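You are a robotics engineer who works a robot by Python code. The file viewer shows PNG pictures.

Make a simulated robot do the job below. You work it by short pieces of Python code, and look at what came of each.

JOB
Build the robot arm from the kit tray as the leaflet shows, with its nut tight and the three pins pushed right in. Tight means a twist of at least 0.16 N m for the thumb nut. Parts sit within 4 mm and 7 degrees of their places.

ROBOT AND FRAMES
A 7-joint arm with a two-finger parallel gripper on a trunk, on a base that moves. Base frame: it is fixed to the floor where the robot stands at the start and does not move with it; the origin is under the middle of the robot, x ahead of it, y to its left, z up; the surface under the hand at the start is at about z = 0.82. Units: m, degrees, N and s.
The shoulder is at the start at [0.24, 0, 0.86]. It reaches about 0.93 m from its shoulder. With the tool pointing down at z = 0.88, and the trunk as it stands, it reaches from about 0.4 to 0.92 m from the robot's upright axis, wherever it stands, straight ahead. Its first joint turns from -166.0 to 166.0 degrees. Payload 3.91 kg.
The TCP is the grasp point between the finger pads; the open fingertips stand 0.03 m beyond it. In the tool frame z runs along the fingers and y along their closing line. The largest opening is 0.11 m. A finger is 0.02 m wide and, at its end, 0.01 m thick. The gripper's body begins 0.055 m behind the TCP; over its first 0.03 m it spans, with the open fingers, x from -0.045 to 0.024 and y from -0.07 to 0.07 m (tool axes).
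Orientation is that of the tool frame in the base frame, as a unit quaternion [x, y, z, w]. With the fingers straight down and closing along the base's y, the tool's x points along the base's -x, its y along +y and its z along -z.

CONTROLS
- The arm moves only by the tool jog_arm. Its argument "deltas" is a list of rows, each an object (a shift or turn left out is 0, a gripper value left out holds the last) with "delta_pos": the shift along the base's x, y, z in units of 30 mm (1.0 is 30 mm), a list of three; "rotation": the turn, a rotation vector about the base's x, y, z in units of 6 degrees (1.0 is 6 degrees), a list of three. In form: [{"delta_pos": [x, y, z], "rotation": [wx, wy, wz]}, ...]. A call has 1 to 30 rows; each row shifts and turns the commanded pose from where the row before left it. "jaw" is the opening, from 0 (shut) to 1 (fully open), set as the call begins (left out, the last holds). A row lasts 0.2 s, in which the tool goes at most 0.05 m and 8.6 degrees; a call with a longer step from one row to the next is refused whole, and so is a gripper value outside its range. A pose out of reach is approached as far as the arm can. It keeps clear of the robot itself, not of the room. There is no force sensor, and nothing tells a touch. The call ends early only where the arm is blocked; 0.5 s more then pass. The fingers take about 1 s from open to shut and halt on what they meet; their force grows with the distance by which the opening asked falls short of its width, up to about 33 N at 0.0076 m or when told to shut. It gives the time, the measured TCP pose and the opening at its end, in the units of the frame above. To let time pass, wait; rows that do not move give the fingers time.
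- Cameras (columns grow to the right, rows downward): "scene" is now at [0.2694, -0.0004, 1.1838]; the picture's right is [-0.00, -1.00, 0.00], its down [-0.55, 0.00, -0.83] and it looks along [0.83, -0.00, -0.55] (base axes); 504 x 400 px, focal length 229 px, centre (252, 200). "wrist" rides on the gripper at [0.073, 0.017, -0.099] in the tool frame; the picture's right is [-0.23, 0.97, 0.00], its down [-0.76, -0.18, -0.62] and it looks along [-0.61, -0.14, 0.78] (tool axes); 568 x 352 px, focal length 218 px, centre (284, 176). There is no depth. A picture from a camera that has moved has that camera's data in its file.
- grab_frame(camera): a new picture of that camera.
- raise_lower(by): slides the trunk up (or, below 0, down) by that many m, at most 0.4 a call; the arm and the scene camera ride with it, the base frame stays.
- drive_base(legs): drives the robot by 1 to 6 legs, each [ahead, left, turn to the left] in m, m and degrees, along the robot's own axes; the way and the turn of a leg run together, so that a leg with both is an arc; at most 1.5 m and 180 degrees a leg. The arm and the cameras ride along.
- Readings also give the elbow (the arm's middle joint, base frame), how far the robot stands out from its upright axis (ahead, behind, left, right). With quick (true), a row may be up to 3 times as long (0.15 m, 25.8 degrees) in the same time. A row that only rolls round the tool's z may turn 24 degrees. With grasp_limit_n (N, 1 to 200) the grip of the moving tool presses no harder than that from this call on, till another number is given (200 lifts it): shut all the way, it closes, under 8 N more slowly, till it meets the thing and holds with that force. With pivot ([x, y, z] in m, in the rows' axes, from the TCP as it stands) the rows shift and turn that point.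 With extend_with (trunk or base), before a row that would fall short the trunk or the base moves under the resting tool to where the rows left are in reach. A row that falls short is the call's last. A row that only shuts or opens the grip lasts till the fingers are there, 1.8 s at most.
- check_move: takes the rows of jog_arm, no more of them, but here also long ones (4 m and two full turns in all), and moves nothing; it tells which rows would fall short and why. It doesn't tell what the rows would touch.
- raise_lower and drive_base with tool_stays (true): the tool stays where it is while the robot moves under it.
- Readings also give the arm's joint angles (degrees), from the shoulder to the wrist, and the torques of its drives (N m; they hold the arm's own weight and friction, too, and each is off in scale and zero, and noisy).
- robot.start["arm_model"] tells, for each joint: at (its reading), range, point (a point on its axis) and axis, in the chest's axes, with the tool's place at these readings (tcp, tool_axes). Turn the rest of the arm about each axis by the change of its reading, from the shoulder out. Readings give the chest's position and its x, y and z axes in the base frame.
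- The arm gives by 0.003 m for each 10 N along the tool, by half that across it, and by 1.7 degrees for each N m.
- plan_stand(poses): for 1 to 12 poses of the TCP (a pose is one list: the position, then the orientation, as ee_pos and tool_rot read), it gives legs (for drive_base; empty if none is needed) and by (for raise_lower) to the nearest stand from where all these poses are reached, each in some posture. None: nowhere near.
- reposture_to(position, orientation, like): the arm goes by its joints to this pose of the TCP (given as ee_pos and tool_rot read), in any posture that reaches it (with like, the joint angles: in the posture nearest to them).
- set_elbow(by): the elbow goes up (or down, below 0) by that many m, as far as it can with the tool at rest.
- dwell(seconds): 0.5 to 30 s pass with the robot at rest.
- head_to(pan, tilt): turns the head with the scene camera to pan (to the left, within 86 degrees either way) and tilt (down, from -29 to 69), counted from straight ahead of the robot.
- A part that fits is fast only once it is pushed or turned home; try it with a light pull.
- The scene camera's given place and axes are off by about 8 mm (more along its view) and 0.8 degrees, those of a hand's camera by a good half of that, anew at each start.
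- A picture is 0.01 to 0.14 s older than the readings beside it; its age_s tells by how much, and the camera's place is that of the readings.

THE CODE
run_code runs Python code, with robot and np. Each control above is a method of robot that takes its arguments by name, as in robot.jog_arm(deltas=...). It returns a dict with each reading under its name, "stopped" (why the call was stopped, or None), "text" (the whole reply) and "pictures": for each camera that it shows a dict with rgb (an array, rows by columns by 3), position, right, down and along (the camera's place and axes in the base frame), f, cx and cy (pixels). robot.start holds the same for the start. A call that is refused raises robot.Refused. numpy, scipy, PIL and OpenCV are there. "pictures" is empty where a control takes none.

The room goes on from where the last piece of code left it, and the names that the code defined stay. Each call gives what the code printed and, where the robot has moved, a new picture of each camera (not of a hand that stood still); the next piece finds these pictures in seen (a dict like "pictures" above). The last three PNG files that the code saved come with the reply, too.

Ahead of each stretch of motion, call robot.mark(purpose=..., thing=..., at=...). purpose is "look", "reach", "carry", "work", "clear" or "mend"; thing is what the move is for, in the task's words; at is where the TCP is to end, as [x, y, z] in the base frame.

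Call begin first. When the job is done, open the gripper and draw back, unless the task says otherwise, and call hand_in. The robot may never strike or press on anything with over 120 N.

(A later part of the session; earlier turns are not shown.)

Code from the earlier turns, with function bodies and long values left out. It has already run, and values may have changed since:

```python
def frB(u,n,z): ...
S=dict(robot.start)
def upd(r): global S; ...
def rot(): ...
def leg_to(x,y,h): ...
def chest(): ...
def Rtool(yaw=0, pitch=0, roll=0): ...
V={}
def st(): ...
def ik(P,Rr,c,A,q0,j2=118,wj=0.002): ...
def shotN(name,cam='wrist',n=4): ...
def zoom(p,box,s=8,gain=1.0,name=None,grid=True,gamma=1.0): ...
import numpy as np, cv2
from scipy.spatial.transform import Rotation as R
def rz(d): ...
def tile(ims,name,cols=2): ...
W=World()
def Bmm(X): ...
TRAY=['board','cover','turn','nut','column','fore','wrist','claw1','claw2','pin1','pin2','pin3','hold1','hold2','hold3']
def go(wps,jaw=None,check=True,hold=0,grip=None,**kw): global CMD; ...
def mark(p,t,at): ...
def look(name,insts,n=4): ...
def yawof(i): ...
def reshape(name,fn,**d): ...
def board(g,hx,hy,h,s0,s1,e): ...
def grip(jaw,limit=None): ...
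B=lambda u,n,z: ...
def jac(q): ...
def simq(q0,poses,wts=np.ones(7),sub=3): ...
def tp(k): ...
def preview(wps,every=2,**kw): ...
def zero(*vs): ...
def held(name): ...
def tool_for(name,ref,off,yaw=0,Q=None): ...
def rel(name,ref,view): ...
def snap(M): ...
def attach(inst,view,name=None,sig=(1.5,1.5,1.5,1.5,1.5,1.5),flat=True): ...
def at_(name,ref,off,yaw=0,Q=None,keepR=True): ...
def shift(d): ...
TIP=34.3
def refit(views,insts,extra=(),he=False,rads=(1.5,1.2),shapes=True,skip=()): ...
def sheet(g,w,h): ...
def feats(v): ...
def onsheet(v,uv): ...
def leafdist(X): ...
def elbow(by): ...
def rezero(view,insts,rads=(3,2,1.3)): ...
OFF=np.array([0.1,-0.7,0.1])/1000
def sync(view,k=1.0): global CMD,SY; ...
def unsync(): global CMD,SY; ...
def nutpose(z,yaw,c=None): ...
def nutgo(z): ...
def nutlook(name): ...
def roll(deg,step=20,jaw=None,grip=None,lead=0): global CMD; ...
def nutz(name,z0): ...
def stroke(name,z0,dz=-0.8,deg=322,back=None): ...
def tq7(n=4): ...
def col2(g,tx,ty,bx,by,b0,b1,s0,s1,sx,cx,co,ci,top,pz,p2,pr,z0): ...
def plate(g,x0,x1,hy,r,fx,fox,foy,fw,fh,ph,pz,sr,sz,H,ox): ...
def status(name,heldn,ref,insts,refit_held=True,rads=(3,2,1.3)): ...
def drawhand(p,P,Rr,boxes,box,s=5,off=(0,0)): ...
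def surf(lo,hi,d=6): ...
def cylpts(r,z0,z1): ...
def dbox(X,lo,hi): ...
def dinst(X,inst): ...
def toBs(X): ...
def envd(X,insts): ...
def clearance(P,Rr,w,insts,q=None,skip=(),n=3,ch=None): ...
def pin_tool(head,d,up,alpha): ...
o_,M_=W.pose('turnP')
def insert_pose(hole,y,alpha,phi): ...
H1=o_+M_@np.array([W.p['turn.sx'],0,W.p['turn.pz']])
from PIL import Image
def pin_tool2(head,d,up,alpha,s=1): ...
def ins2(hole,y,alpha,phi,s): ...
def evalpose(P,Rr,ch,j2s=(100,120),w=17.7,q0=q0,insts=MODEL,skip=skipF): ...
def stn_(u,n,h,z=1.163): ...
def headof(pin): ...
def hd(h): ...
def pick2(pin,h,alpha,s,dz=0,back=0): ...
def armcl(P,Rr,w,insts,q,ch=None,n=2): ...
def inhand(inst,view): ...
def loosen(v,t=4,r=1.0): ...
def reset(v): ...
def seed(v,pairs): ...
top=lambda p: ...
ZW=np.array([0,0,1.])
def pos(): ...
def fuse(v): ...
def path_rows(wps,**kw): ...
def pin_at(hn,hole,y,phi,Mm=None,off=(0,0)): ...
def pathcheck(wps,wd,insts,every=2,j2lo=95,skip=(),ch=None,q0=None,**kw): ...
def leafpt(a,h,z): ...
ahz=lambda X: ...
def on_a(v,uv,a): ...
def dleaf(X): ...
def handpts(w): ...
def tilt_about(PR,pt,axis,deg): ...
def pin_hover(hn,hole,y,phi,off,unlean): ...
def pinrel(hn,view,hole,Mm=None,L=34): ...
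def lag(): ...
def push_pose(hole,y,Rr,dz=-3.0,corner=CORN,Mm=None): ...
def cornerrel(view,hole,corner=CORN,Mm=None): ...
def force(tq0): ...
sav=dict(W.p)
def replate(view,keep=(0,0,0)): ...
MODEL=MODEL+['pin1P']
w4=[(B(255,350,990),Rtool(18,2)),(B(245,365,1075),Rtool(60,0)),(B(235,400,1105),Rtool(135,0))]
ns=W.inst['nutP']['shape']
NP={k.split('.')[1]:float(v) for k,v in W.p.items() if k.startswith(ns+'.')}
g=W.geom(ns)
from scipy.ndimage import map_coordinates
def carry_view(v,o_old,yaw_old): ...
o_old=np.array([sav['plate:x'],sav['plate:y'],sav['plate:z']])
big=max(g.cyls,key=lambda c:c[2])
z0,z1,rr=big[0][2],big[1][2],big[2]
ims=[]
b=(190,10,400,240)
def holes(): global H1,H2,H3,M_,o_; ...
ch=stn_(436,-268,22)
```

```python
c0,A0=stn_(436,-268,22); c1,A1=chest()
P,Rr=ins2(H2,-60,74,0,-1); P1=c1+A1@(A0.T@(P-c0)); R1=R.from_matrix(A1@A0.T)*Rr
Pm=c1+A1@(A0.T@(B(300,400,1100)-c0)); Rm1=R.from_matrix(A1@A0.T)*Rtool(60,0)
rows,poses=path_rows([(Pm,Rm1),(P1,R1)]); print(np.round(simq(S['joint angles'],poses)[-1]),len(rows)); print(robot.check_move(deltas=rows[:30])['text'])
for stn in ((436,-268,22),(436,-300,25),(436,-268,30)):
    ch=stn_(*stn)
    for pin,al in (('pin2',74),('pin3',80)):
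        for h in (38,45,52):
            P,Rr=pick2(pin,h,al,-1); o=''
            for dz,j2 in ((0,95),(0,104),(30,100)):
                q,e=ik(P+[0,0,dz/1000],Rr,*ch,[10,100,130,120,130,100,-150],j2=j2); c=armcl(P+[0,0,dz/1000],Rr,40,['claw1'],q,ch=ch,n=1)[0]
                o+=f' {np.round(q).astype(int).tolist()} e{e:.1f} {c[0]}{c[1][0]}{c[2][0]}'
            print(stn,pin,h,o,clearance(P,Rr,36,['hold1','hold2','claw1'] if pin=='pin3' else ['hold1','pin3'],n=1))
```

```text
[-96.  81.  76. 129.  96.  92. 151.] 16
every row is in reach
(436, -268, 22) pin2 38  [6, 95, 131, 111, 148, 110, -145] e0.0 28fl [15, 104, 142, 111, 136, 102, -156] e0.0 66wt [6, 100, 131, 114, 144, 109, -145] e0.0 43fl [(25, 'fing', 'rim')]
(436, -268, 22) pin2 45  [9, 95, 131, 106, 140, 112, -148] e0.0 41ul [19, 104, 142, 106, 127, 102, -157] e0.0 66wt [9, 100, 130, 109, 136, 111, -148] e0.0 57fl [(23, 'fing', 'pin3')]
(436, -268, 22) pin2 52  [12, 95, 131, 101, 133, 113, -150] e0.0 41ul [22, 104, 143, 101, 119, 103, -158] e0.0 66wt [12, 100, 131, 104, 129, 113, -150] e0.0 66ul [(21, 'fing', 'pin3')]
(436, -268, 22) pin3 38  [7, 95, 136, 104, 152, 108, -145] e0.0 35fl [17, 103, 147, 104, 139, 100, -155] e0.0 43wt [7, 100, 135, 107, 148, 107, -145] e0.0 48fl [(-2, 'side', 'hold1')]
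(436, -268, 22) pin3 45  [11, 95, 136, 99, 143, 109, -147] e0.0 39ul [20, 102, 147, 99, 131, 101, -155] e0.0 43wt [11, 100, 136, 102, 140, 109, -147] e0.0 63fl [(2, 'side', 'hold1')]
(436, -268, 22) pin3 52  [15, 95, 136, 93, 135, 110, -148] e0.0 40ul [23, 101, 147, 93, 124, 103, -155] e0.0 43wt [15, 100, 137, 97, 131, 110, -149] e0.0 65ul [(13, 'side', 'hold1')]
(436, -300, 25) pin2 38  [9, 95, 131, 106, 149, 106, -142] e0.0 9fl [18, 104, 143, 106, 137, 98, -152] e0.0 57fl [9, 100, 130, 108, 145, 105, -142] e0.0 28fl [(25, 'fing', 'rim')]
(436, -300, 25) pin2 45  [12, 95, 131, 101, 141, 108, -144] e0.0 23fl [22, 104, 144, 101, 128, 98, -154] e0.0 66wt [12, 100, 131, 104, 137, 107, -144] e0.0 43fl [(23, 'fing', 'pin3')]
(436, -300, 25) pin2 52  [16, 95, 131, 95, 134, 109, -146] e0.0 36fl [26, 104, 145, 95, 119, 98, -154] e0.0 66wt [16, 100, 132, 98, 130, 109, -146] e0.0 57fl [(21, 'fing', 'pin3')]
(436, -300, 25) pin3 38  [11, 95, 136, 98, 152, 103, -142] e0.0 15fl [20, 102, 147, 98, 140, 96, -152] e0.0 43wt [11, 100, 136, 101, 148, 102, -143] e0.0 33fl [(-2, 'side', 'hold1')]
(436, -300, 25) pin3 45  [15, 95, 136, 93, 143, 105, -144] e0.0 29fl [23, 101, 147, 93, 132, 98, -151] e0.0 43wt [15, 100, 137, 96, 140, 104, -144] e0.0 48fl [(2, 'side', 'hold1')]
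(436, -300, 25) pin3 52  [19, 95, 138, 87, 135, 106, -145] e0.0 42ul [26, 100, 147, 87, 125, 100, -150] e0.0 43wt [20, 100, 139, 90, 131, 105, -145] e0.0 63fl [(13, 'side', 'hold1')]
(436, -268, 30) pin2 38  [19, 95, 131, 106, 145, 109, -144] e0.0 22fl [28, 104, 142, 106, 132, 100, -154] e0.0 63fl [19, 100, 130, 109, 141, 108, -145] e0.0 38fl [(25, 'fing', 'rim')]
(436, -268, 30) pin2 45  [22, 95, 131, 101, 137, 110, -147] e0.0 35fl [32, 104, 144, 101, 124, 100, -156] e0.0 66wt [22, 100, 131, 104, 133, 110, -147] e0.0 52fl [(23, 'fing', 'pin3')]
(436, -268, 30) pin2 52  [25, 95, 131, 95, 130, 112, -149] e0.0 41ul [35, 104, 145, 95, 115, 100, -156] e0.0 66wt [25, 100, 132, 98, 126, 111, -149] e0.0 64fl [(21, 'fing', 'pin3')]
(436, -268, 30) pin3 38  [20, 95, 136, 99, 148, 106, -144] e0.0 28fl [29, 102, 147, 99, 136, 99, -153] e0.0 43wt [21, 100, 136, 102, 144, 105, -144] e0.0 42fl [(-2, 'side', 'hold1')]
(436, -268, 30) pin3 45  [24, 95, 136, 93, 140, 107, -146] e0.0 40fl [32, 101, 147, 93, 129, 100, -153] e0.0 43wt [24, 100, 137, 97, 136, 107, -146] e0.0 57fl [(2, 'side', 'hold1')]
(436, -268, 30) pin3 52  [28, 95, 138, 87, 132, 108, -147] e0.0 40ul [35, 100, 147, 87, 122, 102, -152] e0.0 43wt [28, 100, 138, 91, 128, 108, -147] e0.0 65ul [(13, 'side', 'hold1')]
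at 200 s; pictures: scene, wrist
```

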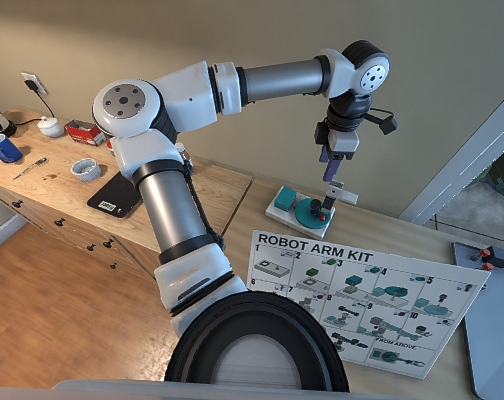

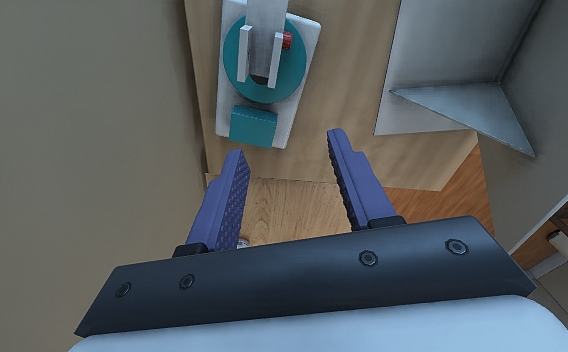

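```python
leg=leg_to(*frB(.436,-.268,0)[:2],23)
r=upd(robot.drive_base(legs=[leg])); print(leg,S['robot x, y, heading'],r.get('stopped')); st()
CMD=[pos(),rot()]; SY=OFF.copy()
print(np.round(Bmm(np.r_[np.array(S['robot x, y, heading'][:2])*1000,0])))
def over(inst,x,y,ztip,yaw,lean=0):
    # tool pose with the fingertips at (x,y,ztip) in the part's frame; yaw = heading of tool -x in the part's frame; lean about the part's x
    o,M=W.pose(inst); Rr=R.from_matrix(M)*R.from_euler('x',lean,degrees=True)*Rtool(yaw,0)
    return (o+M@np.array([x,y,ztip])-Rr.apply([0,0,TIP]))/1000,Rr
Pg,Rg=over('fore',-46,-1.5,14,180,lean=2)
print(np.round(Bmm(Pg*1000)),Rg.apply(ZW)@hd(25.1),clearance(Pg,Rg,55,TRAY,n=6))
w5=[(B(770,455,1000),Rg),(Pg+np.array([0,0,.055])-0.008*hd(25.1),Rg)]
rows=pathcheck(w5,55,TRAY,every=2,j2lo=90); print(len(rows),robot.check_move(deltas=rows[:30])['text'])
```

```text
[-0.019378283473861526, -0.13158304626287945, -21.6] [0.4171, -0.5081, 23.4] None
pos [ 1.0788 -0.3948  1.1044] B [0.6137 0.3793 1.1044] q [-37.7, 108.7, 80.0, 110.5, 69.2, 92.6, 14.9] w 0.0547 elbow [0.8301, -0.1357, 1.2785] tq [-0.31, 13.88, -9.29, -2.03, 0.13, 0.15, 0.09] t 202.1
[ 436. -268.    0.]
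[783. 482. 869.] 0.03489942998222204 [(2, 'fing', 'rim'), (6, 'fing', 'fore'), (7, 'body', 'wall'), (12, 'fing', 'table'), (18, 'fing', 'wall'), (22, 'wrist', 'wall')]
0 [630, 387, 1094] [-35, 108, 82, 109, 71, 92, 14] 111 | low [-30, 90, 69, 109, 84, 110, 10] 0.0 [(42, 'upper', 'leaf'), (87, 'forearm', 'leaf')]
2 [688, 415, 1055] [-24, 106, 88, 100, 75, 89, 13] 85 | low [-22, 90, 76, 100, 88, 104, 11] 0.0 [(39, 'upper', 'leaf'), (73, 'body', 'wall')]
4 [746, 444, 1015] [-14, 102, 94, 89, 79, 86, 14] 60 | low [-13, 90, 81, 90, 92, 98, 13] 0.0 [(36, 'upper', 'leaf'), (46, 'body', 'wall')]
6 [777, 466, 957] [-8, 97, 98, 81, 84, 83, 16] 38 | low [-8, 90, 90, 81, 92, 89, 15] 0.0 [(24, 'body', 'wall'), (33, 'upper', 'leaf')]
8 [783, 474, 924] [-6, 94, 100, 78, 86, 80, 17] 30 | low [-7, 90, 95, 78, 91, 85, 17] 0.0 [(15, 'body', 'wall'), (26, 'fing', 'wall')]
9 every row is in reach
at 202 s; pictures: scene, wrist
```

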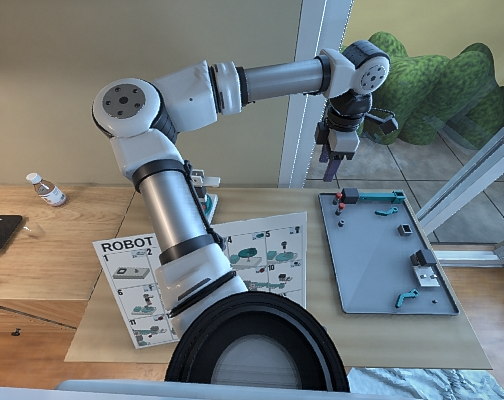

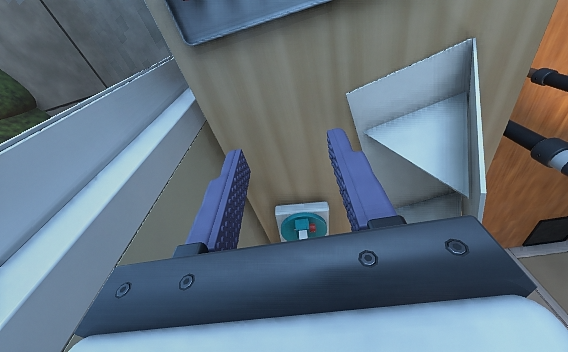

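```python
Pg,Rg=over('fore',-46,-1.5,19,180,lean=2)
elbow(0.07)
w5=[(B(770,450,1000),Rg),(Pg+np.array([0,0,.045])-0.004*hd(25.1),Rg)]
go(w5)
TR2=['fore','pin2','pin3','hold1','hold2','hold3','claw2']
look('f1',TR2,n=6); loosen('f1',2,0.3); rezero('f1',TR2,rads=(4,2,1.3))
Image.fromarray(W.draw('f1',box=(150,0,450,260),gamma=0.8,size=1100)).save('z.png')
```

```text
elbow [-39.1, 120.7, 87.8, 110.5, 60.6, 81.8, 20.0] [0.202, 0.255, 0.182]
rows 9 err mm [ 0.5 -0.3  0.7] deg [0.08 0.27 0.08] B [783.4 478.8 919.7] w 0.0547 q [-5.2, 95.5, 102.7, 76.7, 83.4, 78.5, 17.7] clear [0.097, 0.143, 0.33]
f1@ x=0.23(0.14) y=-0.38(0.20) z=0.33(0.25) a=-0.14(0.14) b=-0.14(0.11) c=-0.14(0.05)
at 205 s; pictures: scene, wrist, z.png
```

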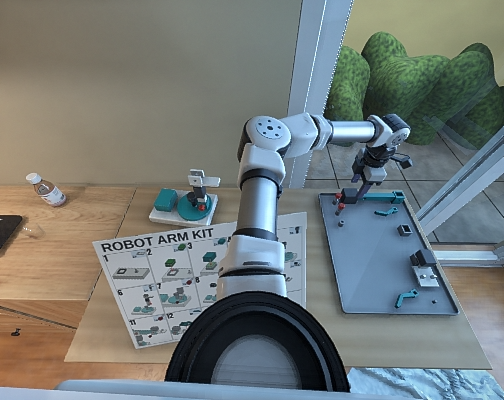

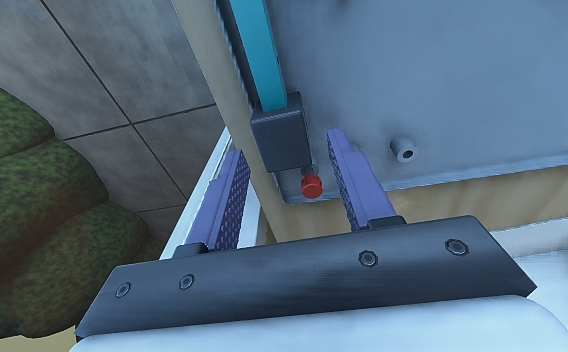

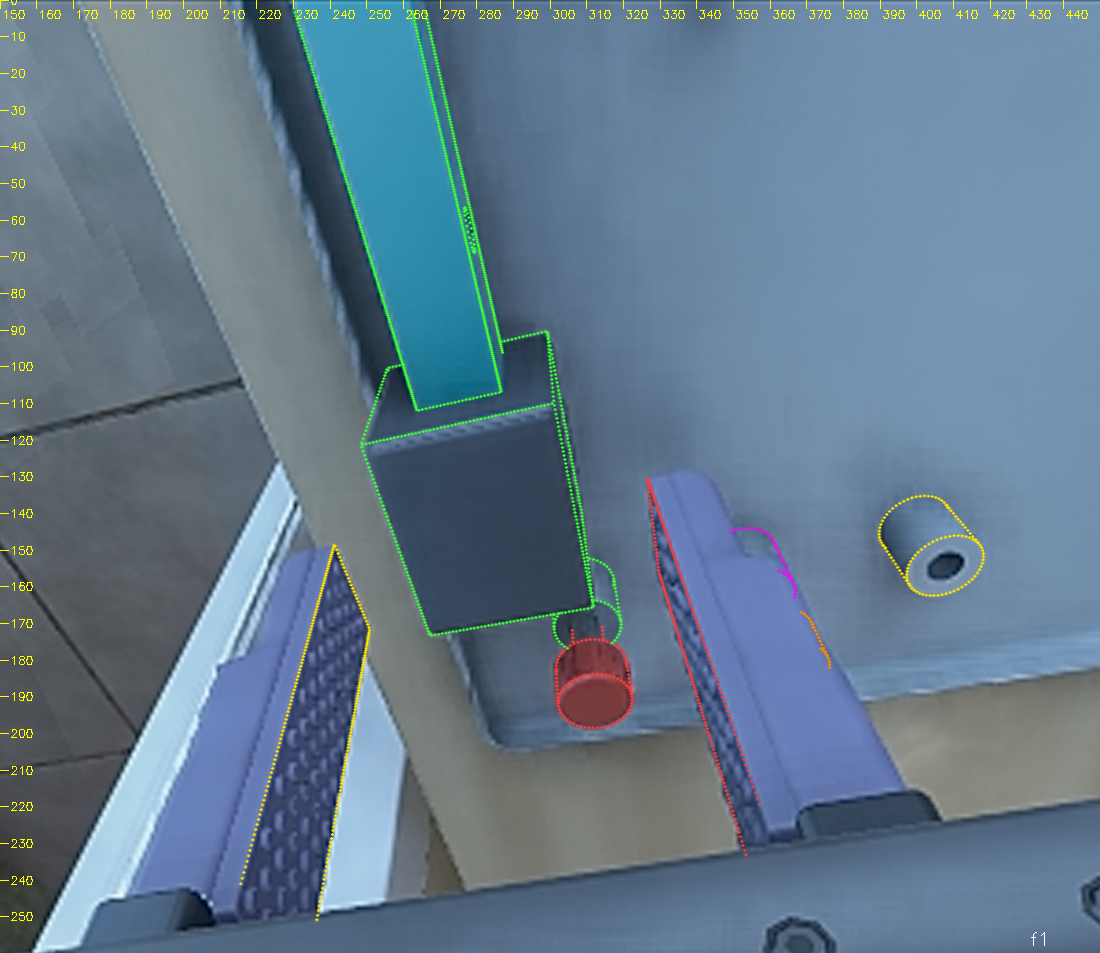

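```python
sync('f1',0.4)
Pg,Rg=over('fore',-46,0,19,180,lean=0)
go([(Pg,Rg)],v=0.018)
look('f2',TR2,n=4); loosen('f2',2,0.3); rezero('f2',TR2,rads=(3,2,1.3))
def toolin(inst,view):
    t,M=W.tool(view); o,Q=W.pose(inst,view); return np.round(Q.T@(t+M@[0,0,TIP]-o),2),np.round(R.from_matrix(Q.T@M@Rtool(180,0).as_matrix().T).as_rotvec(degrees=True),2)
d,a=toolin('fore','f2'); print(d,a)
if abs(d[1])<2.5:
    grip(0.0)
    look('f3',TR2,n=6); loosen('f3',2,0.3); rezero('f3',TR2,rads=(3,2,1.3)); print(toolin('fore','f3'))
    Image.fromarray(W.draw('f3',box=(150,0,450,260),gamma=0.8,size=1100)).save('z.png')
```

```text
offset [ 0.98 -1.76  1.66] [-0.13  0.1  -0.04]
rows 5 err mm [-1.3 -0.6  1. ] deg [ 0.1  -0.06  0.08] B [782.9 483.8 875. ] w 0.0547 q [-3.8, 91.3, 104.7, 72.6, 84.3, 76.4, 20.2] clear [0.077, 0.124, 0.337]
f2@ x=1.17(0.05) y=0.16(0.11) z=0.69(0.15) a=-0.10(0.10) b=-0.09(0.08) c=-0.06(0.03)
[-45.66  -0.59  20.99] [ 0.12 -0.07  0.04]
width 0.0393 t 207.7
f3@ x=1.32(0.06) y=-0.37(0.12) z=0.57(0.15) a=0.06(0.10) b=-0.15(0.08) c=-0.08(0.04)
(array([-45.28,  -0.34,  20.81]), array([0.24, 0.04, 0.02]))
at 208 s; pictures: scene, wrist, z.png
```

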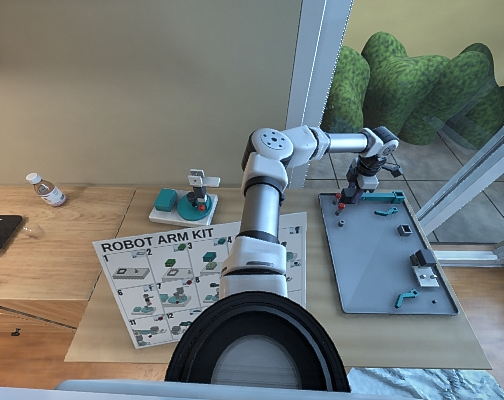

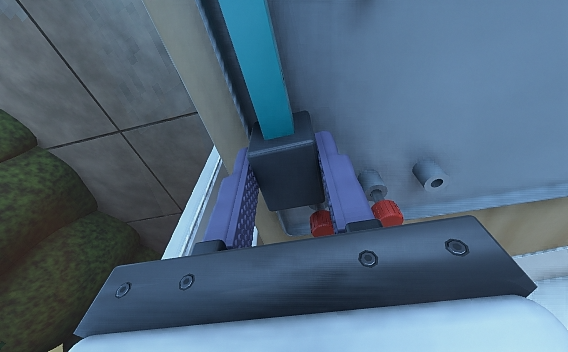

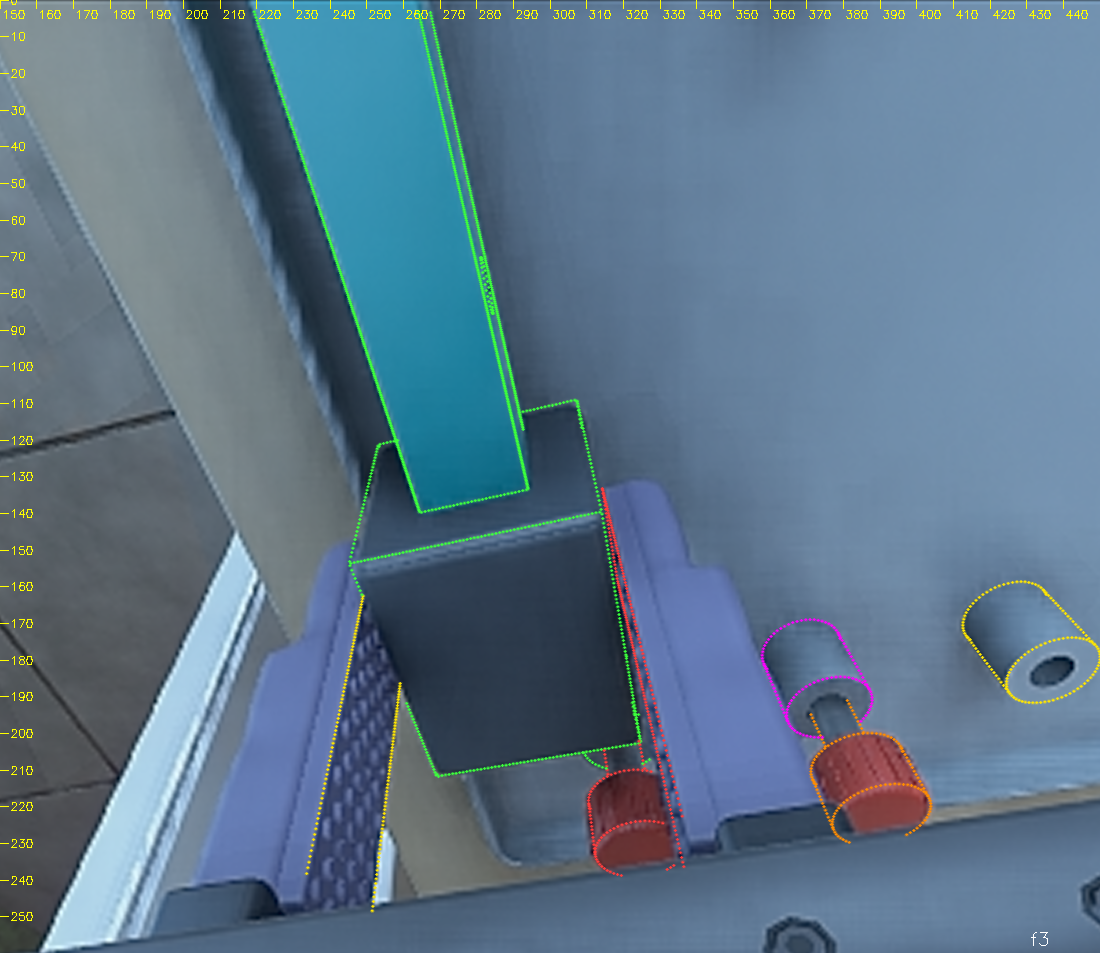

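```python
attach('fore','f3',flat=True); TRAY.remove('fore'); print(held('foreH'))
W.fit([('f3',i) for i in TR2[1:]],['f3@'],rads=(2,1.3),verbose=False)
unsync()
Pt,Rt=tool_for('foreH','colP',(0,0,118.5)); mark('carry','forearm',Pt)
Ph,Rh=tool_for('foreH','colP',(0,0,118.5+33))
w6=[(CMD[0]+[0,0,.12],CMD[1]),(B(700,435,1095),Rtool(112,0)),(np.r_[Ph[:2],1.10],Rh),(Ph,Rh)]
rows=pathcheck(w6,39,MODEL+TRAY,every=3,j2lo=95); print(len(rows))
go(w6)
look('f4',MODEL+['foreH'],n=6); loosen('f4',2,0.3); rezero('f4',MODEL,rads=(4,2,1.3))
h0=held('foreH')[0]; W.fit([('f4','foreH')],['foreH:'],rads=(3,2,1.3),verbose=False); W.show('foreH:'); print(held('foreH')[0]-h0, rel('foreH','colP','f4'))
b=(190,0,400,240); tile([W.draw('f4',box=b,gamma=0.8),W.draw('f4',box=b,over=False,gamma=0.8)],'z.png')
```

```text
(array([45.2969, -0.2399, 55.0773]), array([[ 1.,  0.,  0.],
       [ 0., -1.,  0.],
       [ 0.,  0., -1.]]))
0 [782, 485, 896] [-4, 93, 103, 73, 83, 78, 20] 12 | low [-4, 95, 106, 73, 80, 76, 21] 0.0 [(3, 'body', 'wall'), (12, 'wrist', 'wall')]
3 [764, 474, 1012] [-9, 102, 97, 79, 77, 86, 20] 23 | low [-9, 95, 88, 79, 86, 93, 19] 0.0 [(14, 'body', 'wall'), (23, 'wrist', 'wall')]
6 [685, 438, 1088] [-23, 109, 88, 94, 71, 90, 20] 59 | low [-22, 95, 75, 94, 84, 104, 17] 0.0 [(49, 'body', 'wall'), (59, 'wrist', 'wall')]
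9 [564, 433, 1096] [-42, 109, 84, 104, 70, 91, 29] 64 | low [-39, 95, 73, 104, 81, 105, 25] 0.0 [(54, 'body', 'wall'), (64, 'upper', 'leaf')]
12 [440, 431, 1098] [-59, 107, 81, 108, 71, 93, 42] 66 | low [-56, 95, 73, 107, 80, 105, 39] 0.0 [(56, 'body', 'wall'), (66, 'wrist', 'wall')]
15 [316, 429, 1099] [-72, 105, 80, 104, 73, 96, 58] 68 | low [-69, 95, 73, 104, 81, 105, 56] 0.0 [(55, 'fing', 'colP'), (58, 'body', 'wall')]
18 [229, 427, 1077] [-78, 102, 82, 99, 77, 96, 71] 70 | low [-77, 95, 77, 99, 83, 102, 70] 0.0 [(36, 'fing', 'colP'), (59, 'body', 'wall')]
19 [229, 427, 1067] [-78, 101, 83, 100, 78, 95, 70] 70 | low [-77, 95, 78, 100, 83, 101, 70] 0.0 [(28, 'fing', 'colP'), (59, 'body', 'wall')]
20
rows 20 err mm [-1.1 -0.9  1.9] deg [ 0.04  0.25 -0.11] B [ 229.   425.8 1068.8] w 0.0393 q [-77.6, 100.4, 82.1, 99.7, 78.5, 96.1, 70.2] clear [0.17, 0.156, 0.242]
f4@ x=-0.13(0.13) y=1.44(0.19) z=-0.53(0.28) a=0.19(0.06) b=0.34(0.04) c=-0.05(0.07)
foreH: x=46.47(0.15) y=-0.06(0.05) z=53.75(0.20) rx=0.13(0.08) ry=0.15(0.13) yaw=-0.06(0.04)
[ 1.1765  0.1792 -1.3259] (array([  1.12,  -0.77, 153.97]), array([-0.3 ,  0.29, -0.03]))
at 212 s; pictures: scene, wrist, z.png
```

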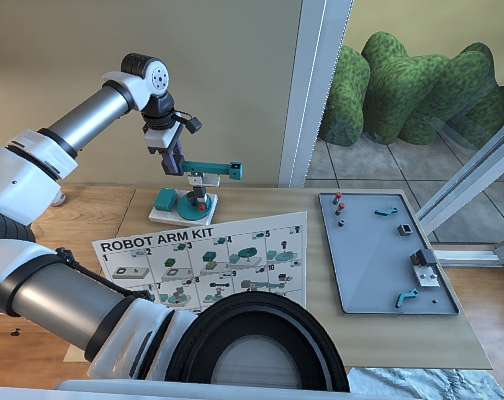

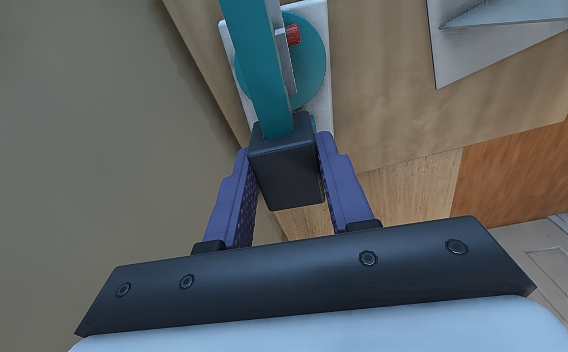

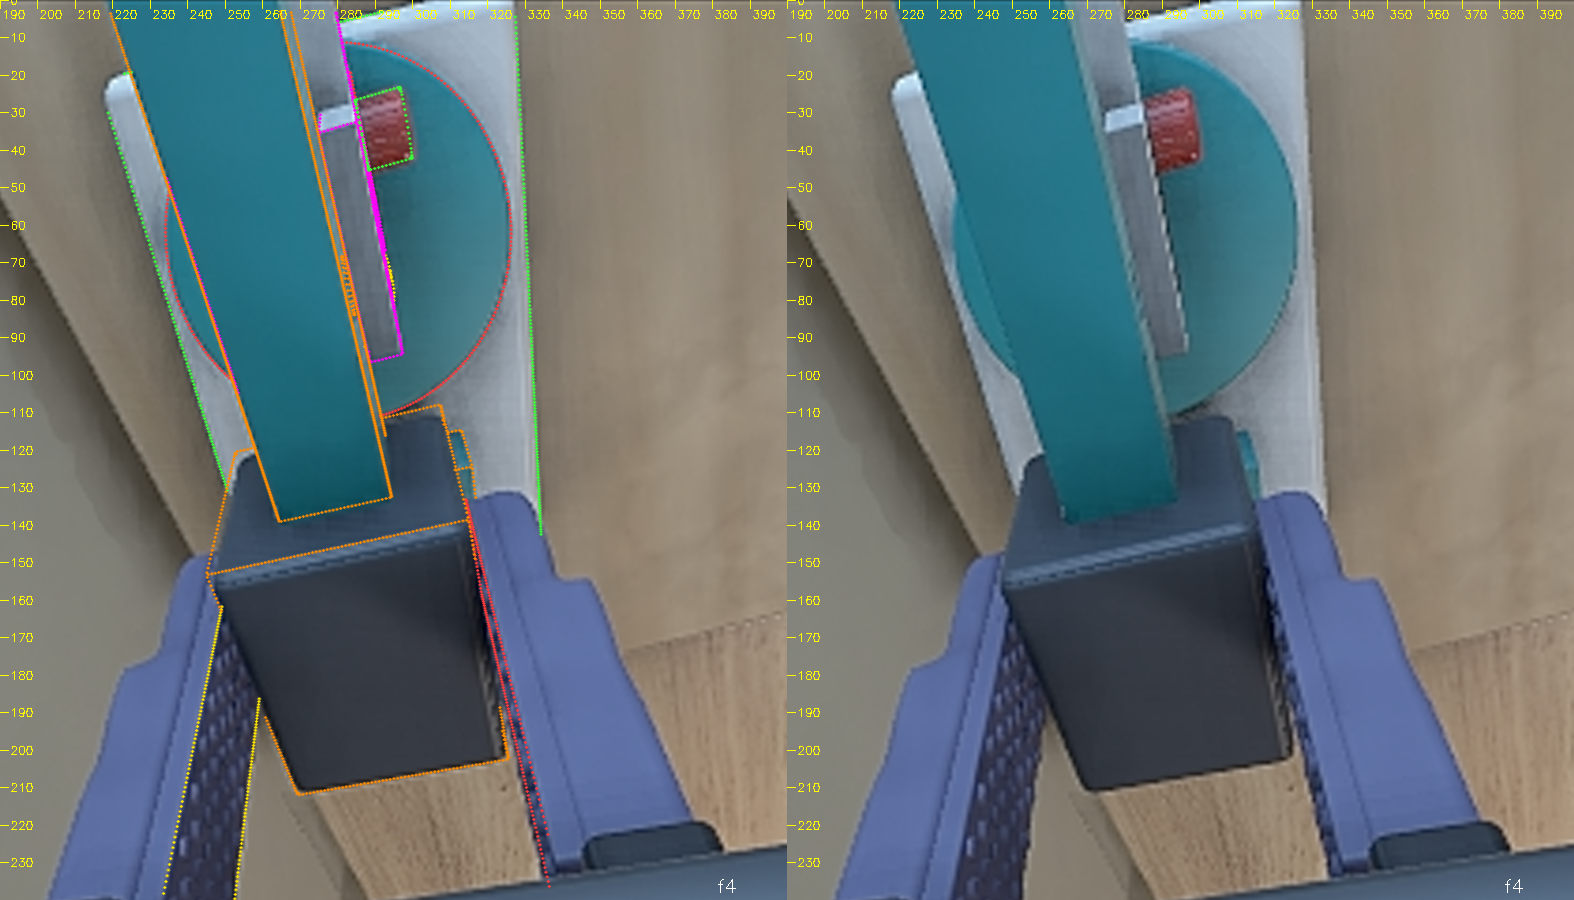

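```python
for k,a in (('x',45.6),('z',54.7),('ry',0.0),('rx',0.0),('yaw',0.0),('y',-0.05)): W.p['foreH:'+k]=a
sync('f4',0.7)
go([tool_for('foreH','colP',(0,0,118.5+29)),tool_for('foreH','colP',(0,0,118.5+22))],v=0.005,blend=0.002)
tqa=list(S['joint torques'])
look('f5',MODEL+['foreH'],n=6); loosen('f5',2,0.3); rezero('f5',MODEL,rads=(3,2,1.3)); print(rel('foreH','colP','f5'),S['joint torques'])
b=(200,0,340,150); tile([W.draw('f5',box=b,gamma=0.8),W.draw('f5',box=b,over=False,gamma=0.8)],'z.png')
```

```text
offset [ 0.12 -1.07  1.6 ] [ 0.27  0.56 -0.09]
rows 5 err mm [-0.6 -0.2 -1.7] deg [-0.17 -0.44 -0.11] B [ 228.4  426.7 1053.9] w 0.0393 q [-78.1, 99.1, 83.0, 100.3, 79.5, 94.7, 70.2] clear [0.164, 0.147, 0.238]
f5@ x=0.15(0.11) y=1.26(0.15) z=-0.16(0.24) a=-0.04(0.05) b=0.36(0.04) c=-0.07(0.07)
(array([ -0.09,   0.46, 139.78]), array([ 0.09, -0.21, -0.18])) [0.07, 16.48, -9.95, -0.46, 0.11, 0.08, 0.12]
at 213 s; pictures: scene, wrist, z.png
```

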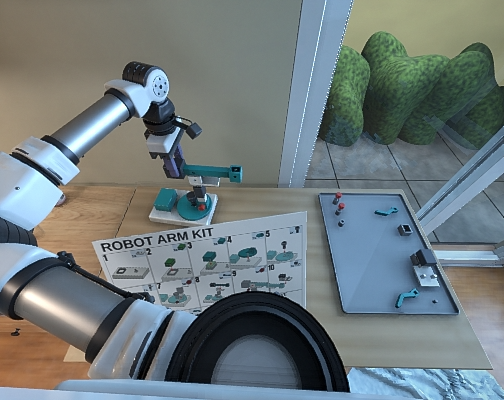

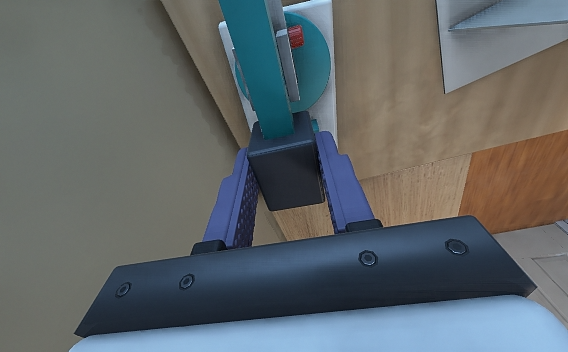

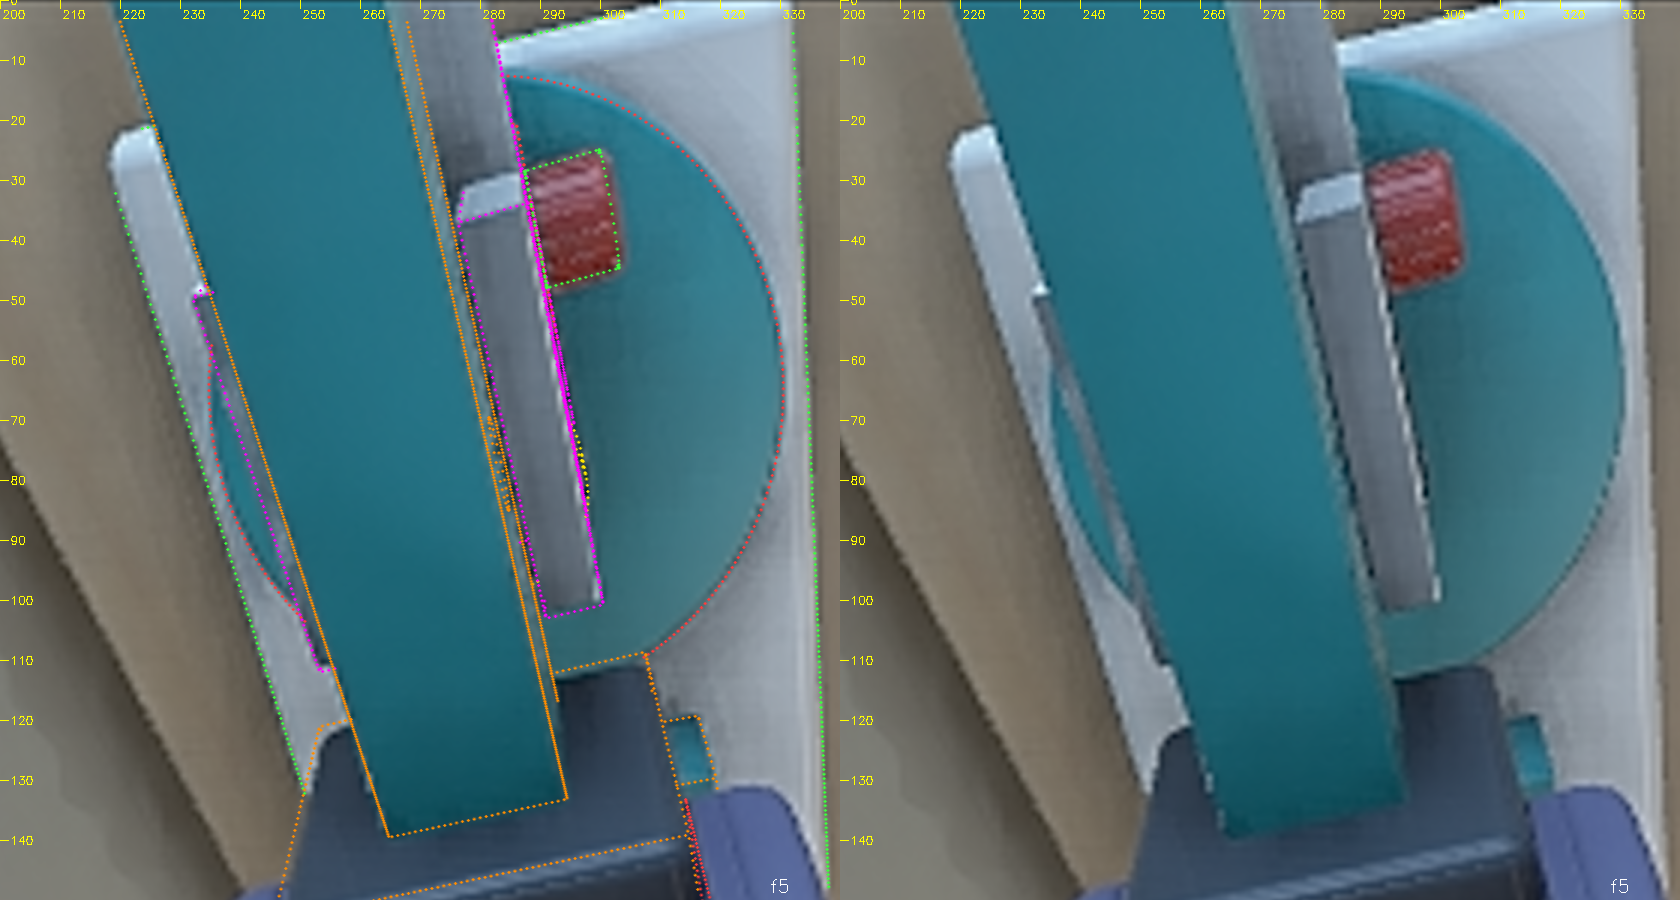

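```python
sync('f5',0.6)
go([tool_for('foreH','colP',(0,0,118.5))],v=0.007,hold=1)
look('f6',MODEL+['foreH'],n=6); loosen('f6',2,0.3); rezero('f6',MODEL,rads=(3,2,1.3)); print(rel('foreH','colP','f6'),S['joint torques'],force(tqa))
b=(200,0,340,150); tile([W.draw('f6',box=b,gamma=0.8),W.draw('f6',box=b,over=False,gamma=0.8)],'z.png')
p=shotN('sc',cam='scene',n=6); zoom(p,(135,140,255,230),s=9,name='z2.png')
```

```text
offset [ 0.5  -0.51  0.26] [-0.16 -0.16 -0.18]
rows 6 err mm [-0.6 -2.  -1.6] deg [-0.01 -0.41  0.3 ] B [ 230.   425.9 1032. ] w 0.0393 q [-78.3, 97.6, 84.9, 101.4, 81.4, 93.0, 69.3] clear [0.157, 0.134, 0.234]
f6@ x=0.43(0.08) y=1.24(0.16) z=-0.26(0.19) a=0.13(0.06) b=0.33(0.03) c=0.15(0.06)
(array([  0.85,   0.29, 117.63]), array([ 0.1 , -0.01,  0.47])) [-0.48, 16.26, -9.68, -0.55, -0.02, 0.0, 0.12] (array([ 0.2, -0.1, -0.6]), array([-0.55, -0.22,  0.27, -0.09, -0.13, -0.08,  0.  ]))
at 215 s; pictures: scene, wrist, z.png, z2.png
```

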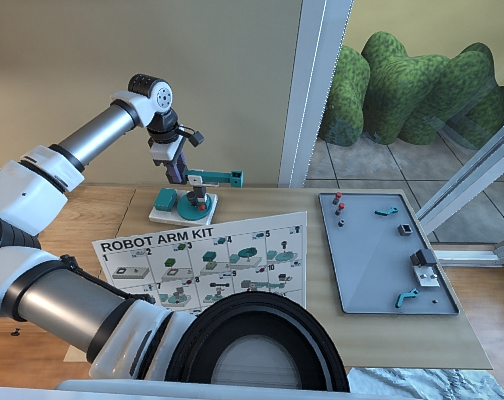

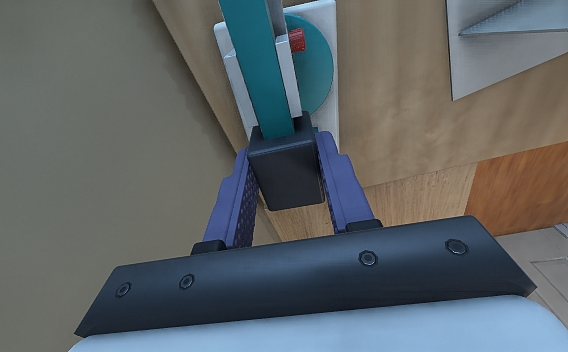

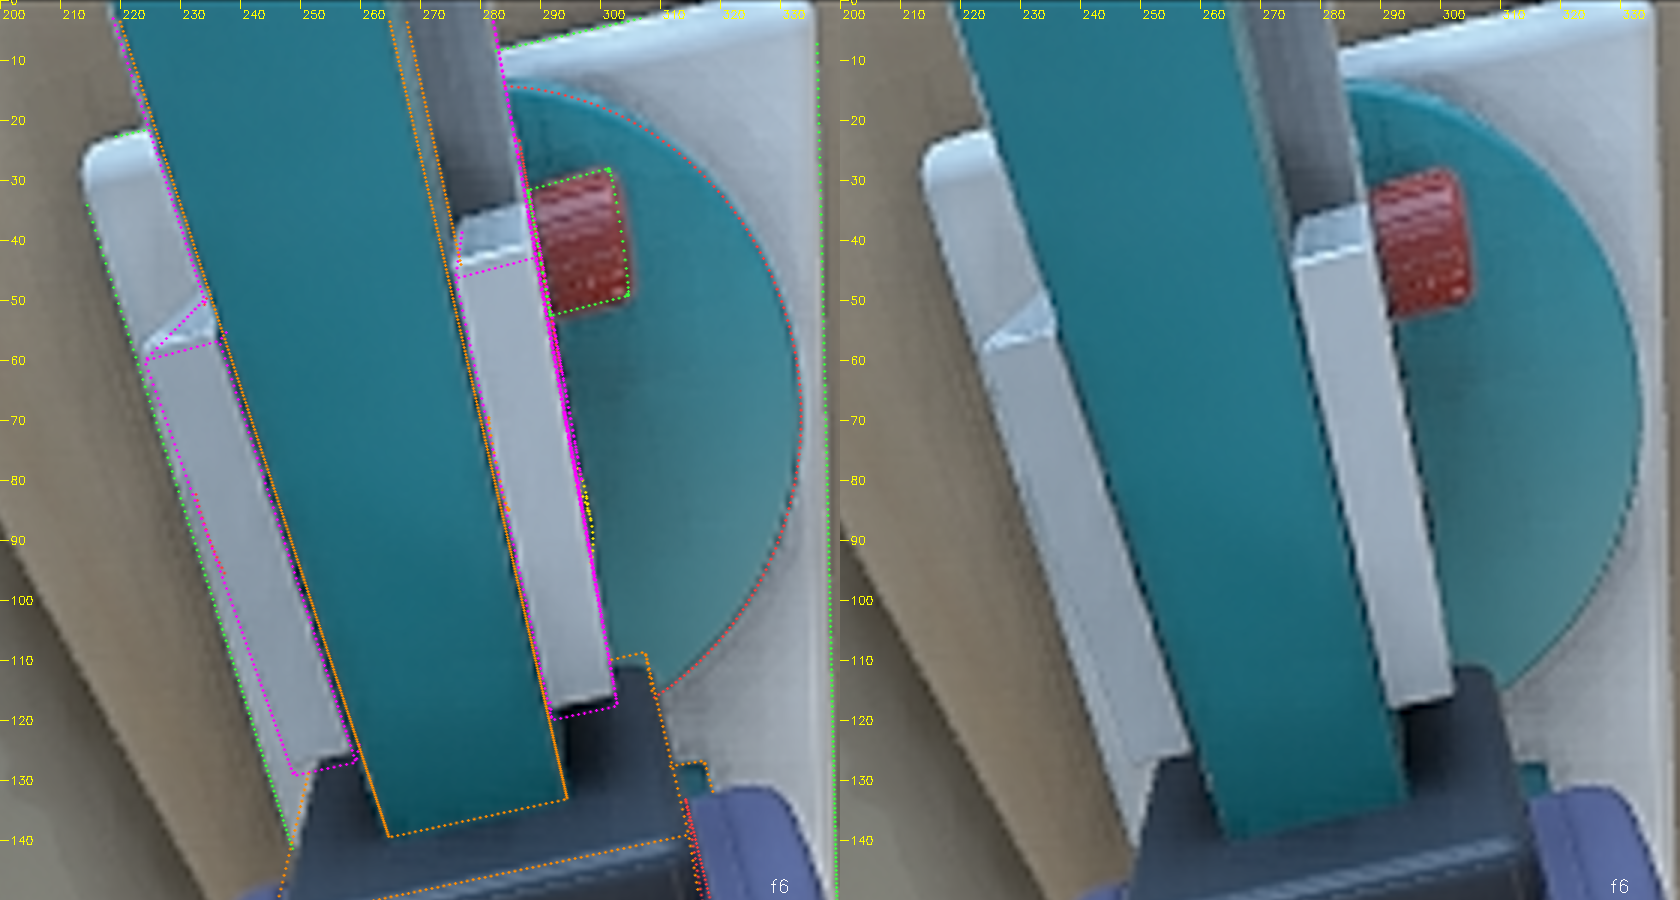

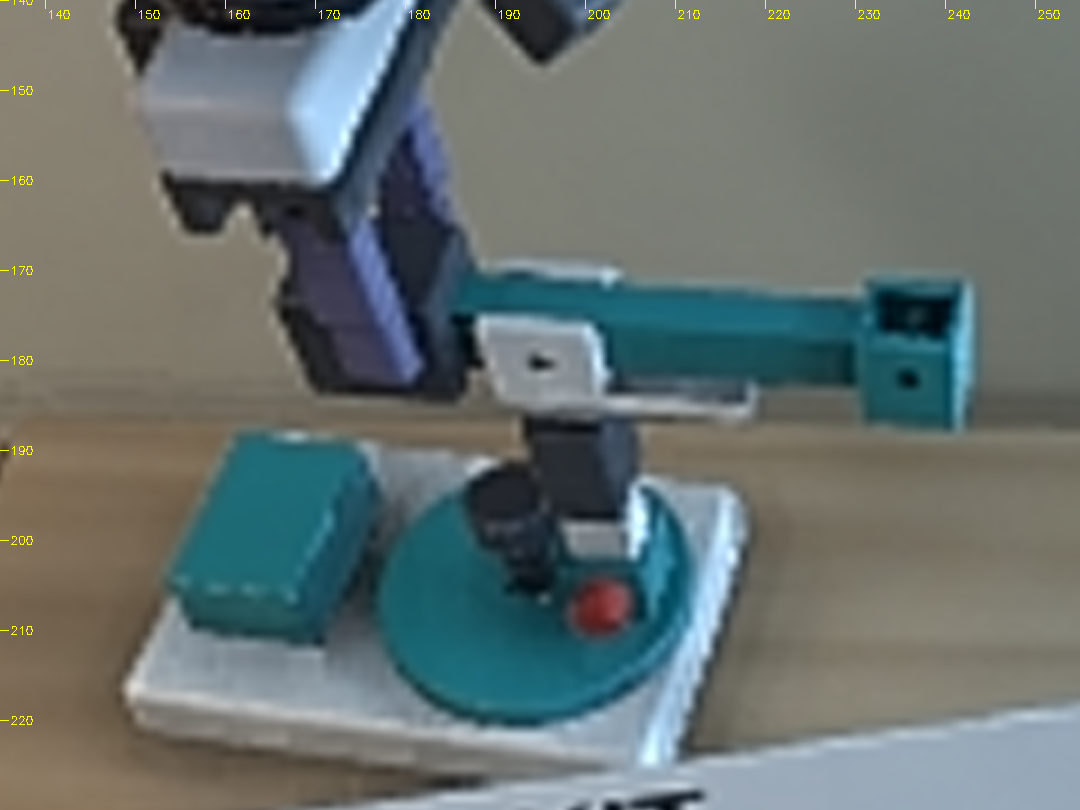

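```python
go([shift((0,0,-3))],v=0.002,hold=1)
look('f7',MODEL+['foreH'],n=6); loosen('f7',2,0.3); rezero('f7',MODEL,rads=(3,2,1.3)); print(rel('foreH','colP','f7'),S['joint torques'],force(tqa))
sv=dict(W.p); W.fit([('f7','foreH')],['foreH:'],rads=(2,1.3),verbose=False); W.show('foreH:'); W.p.update({k:sv[k] for k in sv if k.startswith('foreH:')})
b=(200,0,340,220); tile([W.draw('f7',box=b,gamma=0.8),W.draw('f7',box=b,over=False,gamma=0.8)],'z.png')
```

```text
rows 5 err mm [ 0.2 -1.9  1.8] deg [-0.17 -0.44  0.4 ] B [ 230.2  426.7 1032.4] w 0.0393 q [-78.3, 97.5, 85.0, 101.3, 81.4, 92.9, 69.4] clear [0.157, 0.134, 0.234]
f7@ x=-0.28(0.09) y=0.90(0.20) z=-1.03(0.19) a=0.36(0.07) b=0.41(0.03) c=-0.02(0.06)
(array([  1.15,   0.17, 116.25]), array([0.1 , 0.09, 0.42])) [-0.09, 15.28, -9.55, 0.15, -0.14, 0.16, 0.12] (array([ 0.9, -0.9, -1.6]), array([-0.16, -1.2 ,  0.4 ,  0.61, -0.25,  0.08,  0.  ]))
foreH: x=46.81(0.16) y=0.06(0.05) z=53.30(0.20) rx=0.10(0.09) ry=0.33(0.14) yaw=-0.08(0.04)
at 216 s; pictures: scene, wrist, z.png
```

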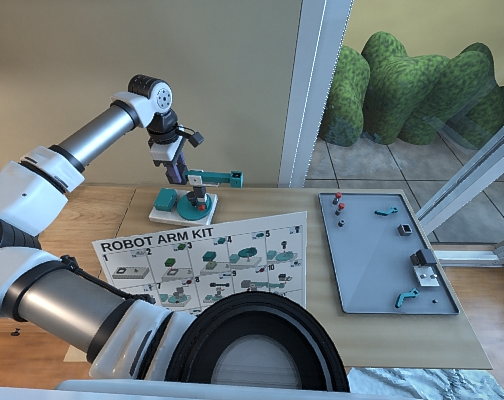

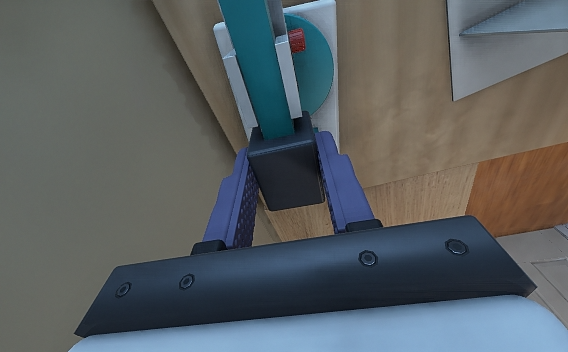

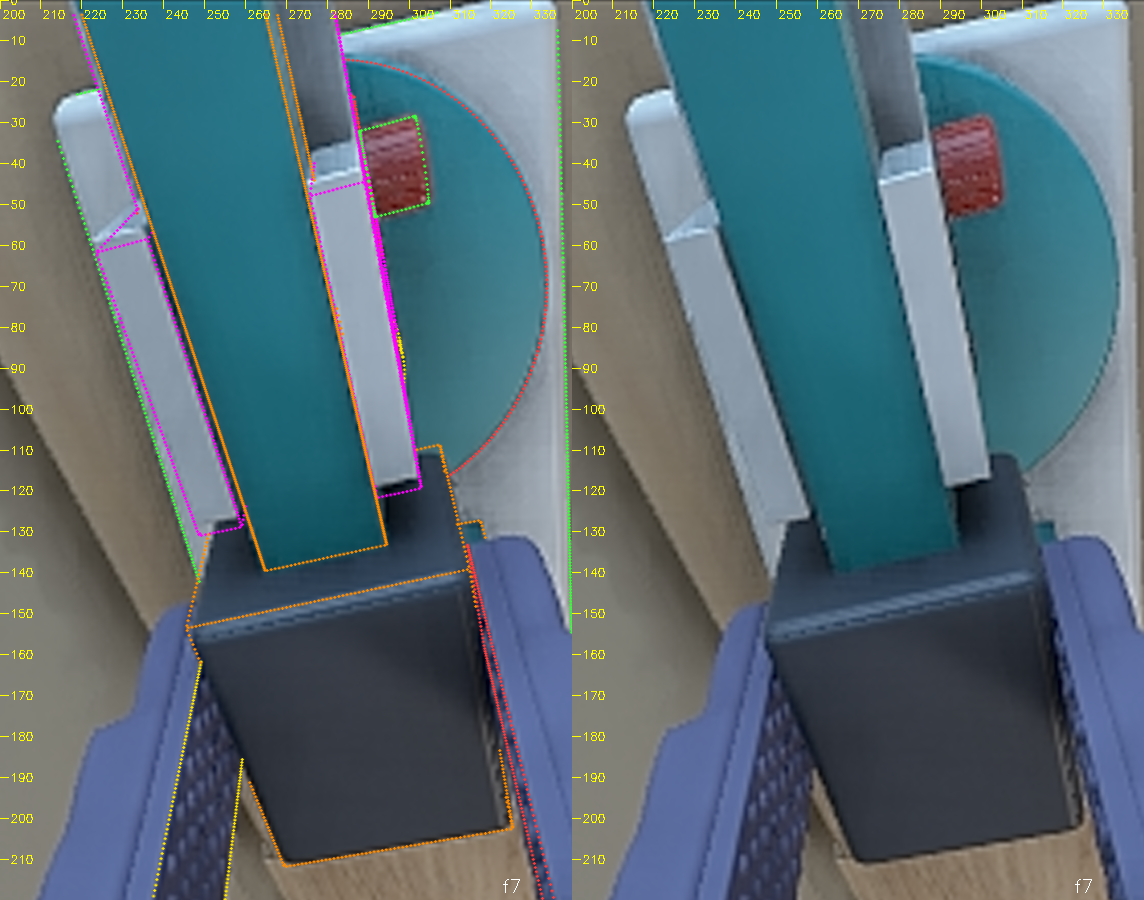

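```python
mark('clear','forearm',CMD[0]+np.array([0.0,0,.07]))
go([shift((0,0,1.5))],jaw=0.5,hold=2,nmin=1)
unsync()
go([(CMD[0]+np.array([0,0,.045]),CMD[1]),(CMD[0]+np.array([0,0,.062])+0.05*M_[:,0],CMD[1])],v=0.03)
W.place('foreP','fore',np.array([0,0,116.5]),0,parent='colP',sig=(1.5,0.3,1.5,0.2,0.7,0.7))
MODEL=MODEL+['foreP']
look('f8',MODEL,n=8); loosen('f8',2,0.3); rezero('f8',['plate','coverP','turnP','pin1P'],rads=(3,2,1.3))
for k,s_ in (('rx',0.7),('ry',0.8)): W.prior['colP:'+k]=(0,s_)
W.fit([('f8',i) for i in MODEL],['f8@','colP:','foreP:'],rads=(3,2,1.3),verbose=False)
for k in ('f8@','colP:','foreP:'): W.show(k)
b=(190,0,370,240); tile([W.draw('f8',box=b,gamma=0.8),W.draw('f8',box=b,over=False,gamma=0.8)],'z.png')
p=shotN('sc',cam='scene',n=6); zoom(p,(135,140,255,230),s=9,name='z2.png')
```

```text
rows 3 err mm [ 0.5 -3.   0.9] deg [-0.33 -0.47  0.4 ] B [ 231.3  426.5 1033. ] w 0.0556 q [-78.3, 97.6, 84.9, 101.4, 81.2, 93.0, 69.3] clear [0.157, 0.134, 0.234]
rows 5 err mm [ 0.5 -2.6  0.8] deg [-0.17 -0.44  0.4 ] B [ 280.7  421.8 1094.8] w 0.0556 q [-75.4, 102.7, 79.3, 103.5, 74.8, 96.6, 62.8] clear [0.177, 0.172, 0.237]
f8@ x=-1.79(0.70) y=0.48(0.78) z=-0.51(0.47) a=0.23(0.18) b=-0.09(0.16) c=-0.04(0.09)
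f8@ x=-2.02(0.66) y=0.38(0.74) z=-0.95(0.41) a=0.28(0.17) b=-0.14(0.15) c=-0.03(0.09)
colP: x=33.64(0.38) y=0.18(0.31) z=14.33(0.50) rx=0.39(0.20) ry=0.52(0.26) yaw=-0.03(0.15)
foreP: x=0.89(0.50) y=0.05(0.12) z=117.40(0.70) rx=0.04(0.17) ry=-0.23(0.34) yaw=0.52(0.14)
at 218 s; pictures: scene, wrist, z.png, z2.png
```

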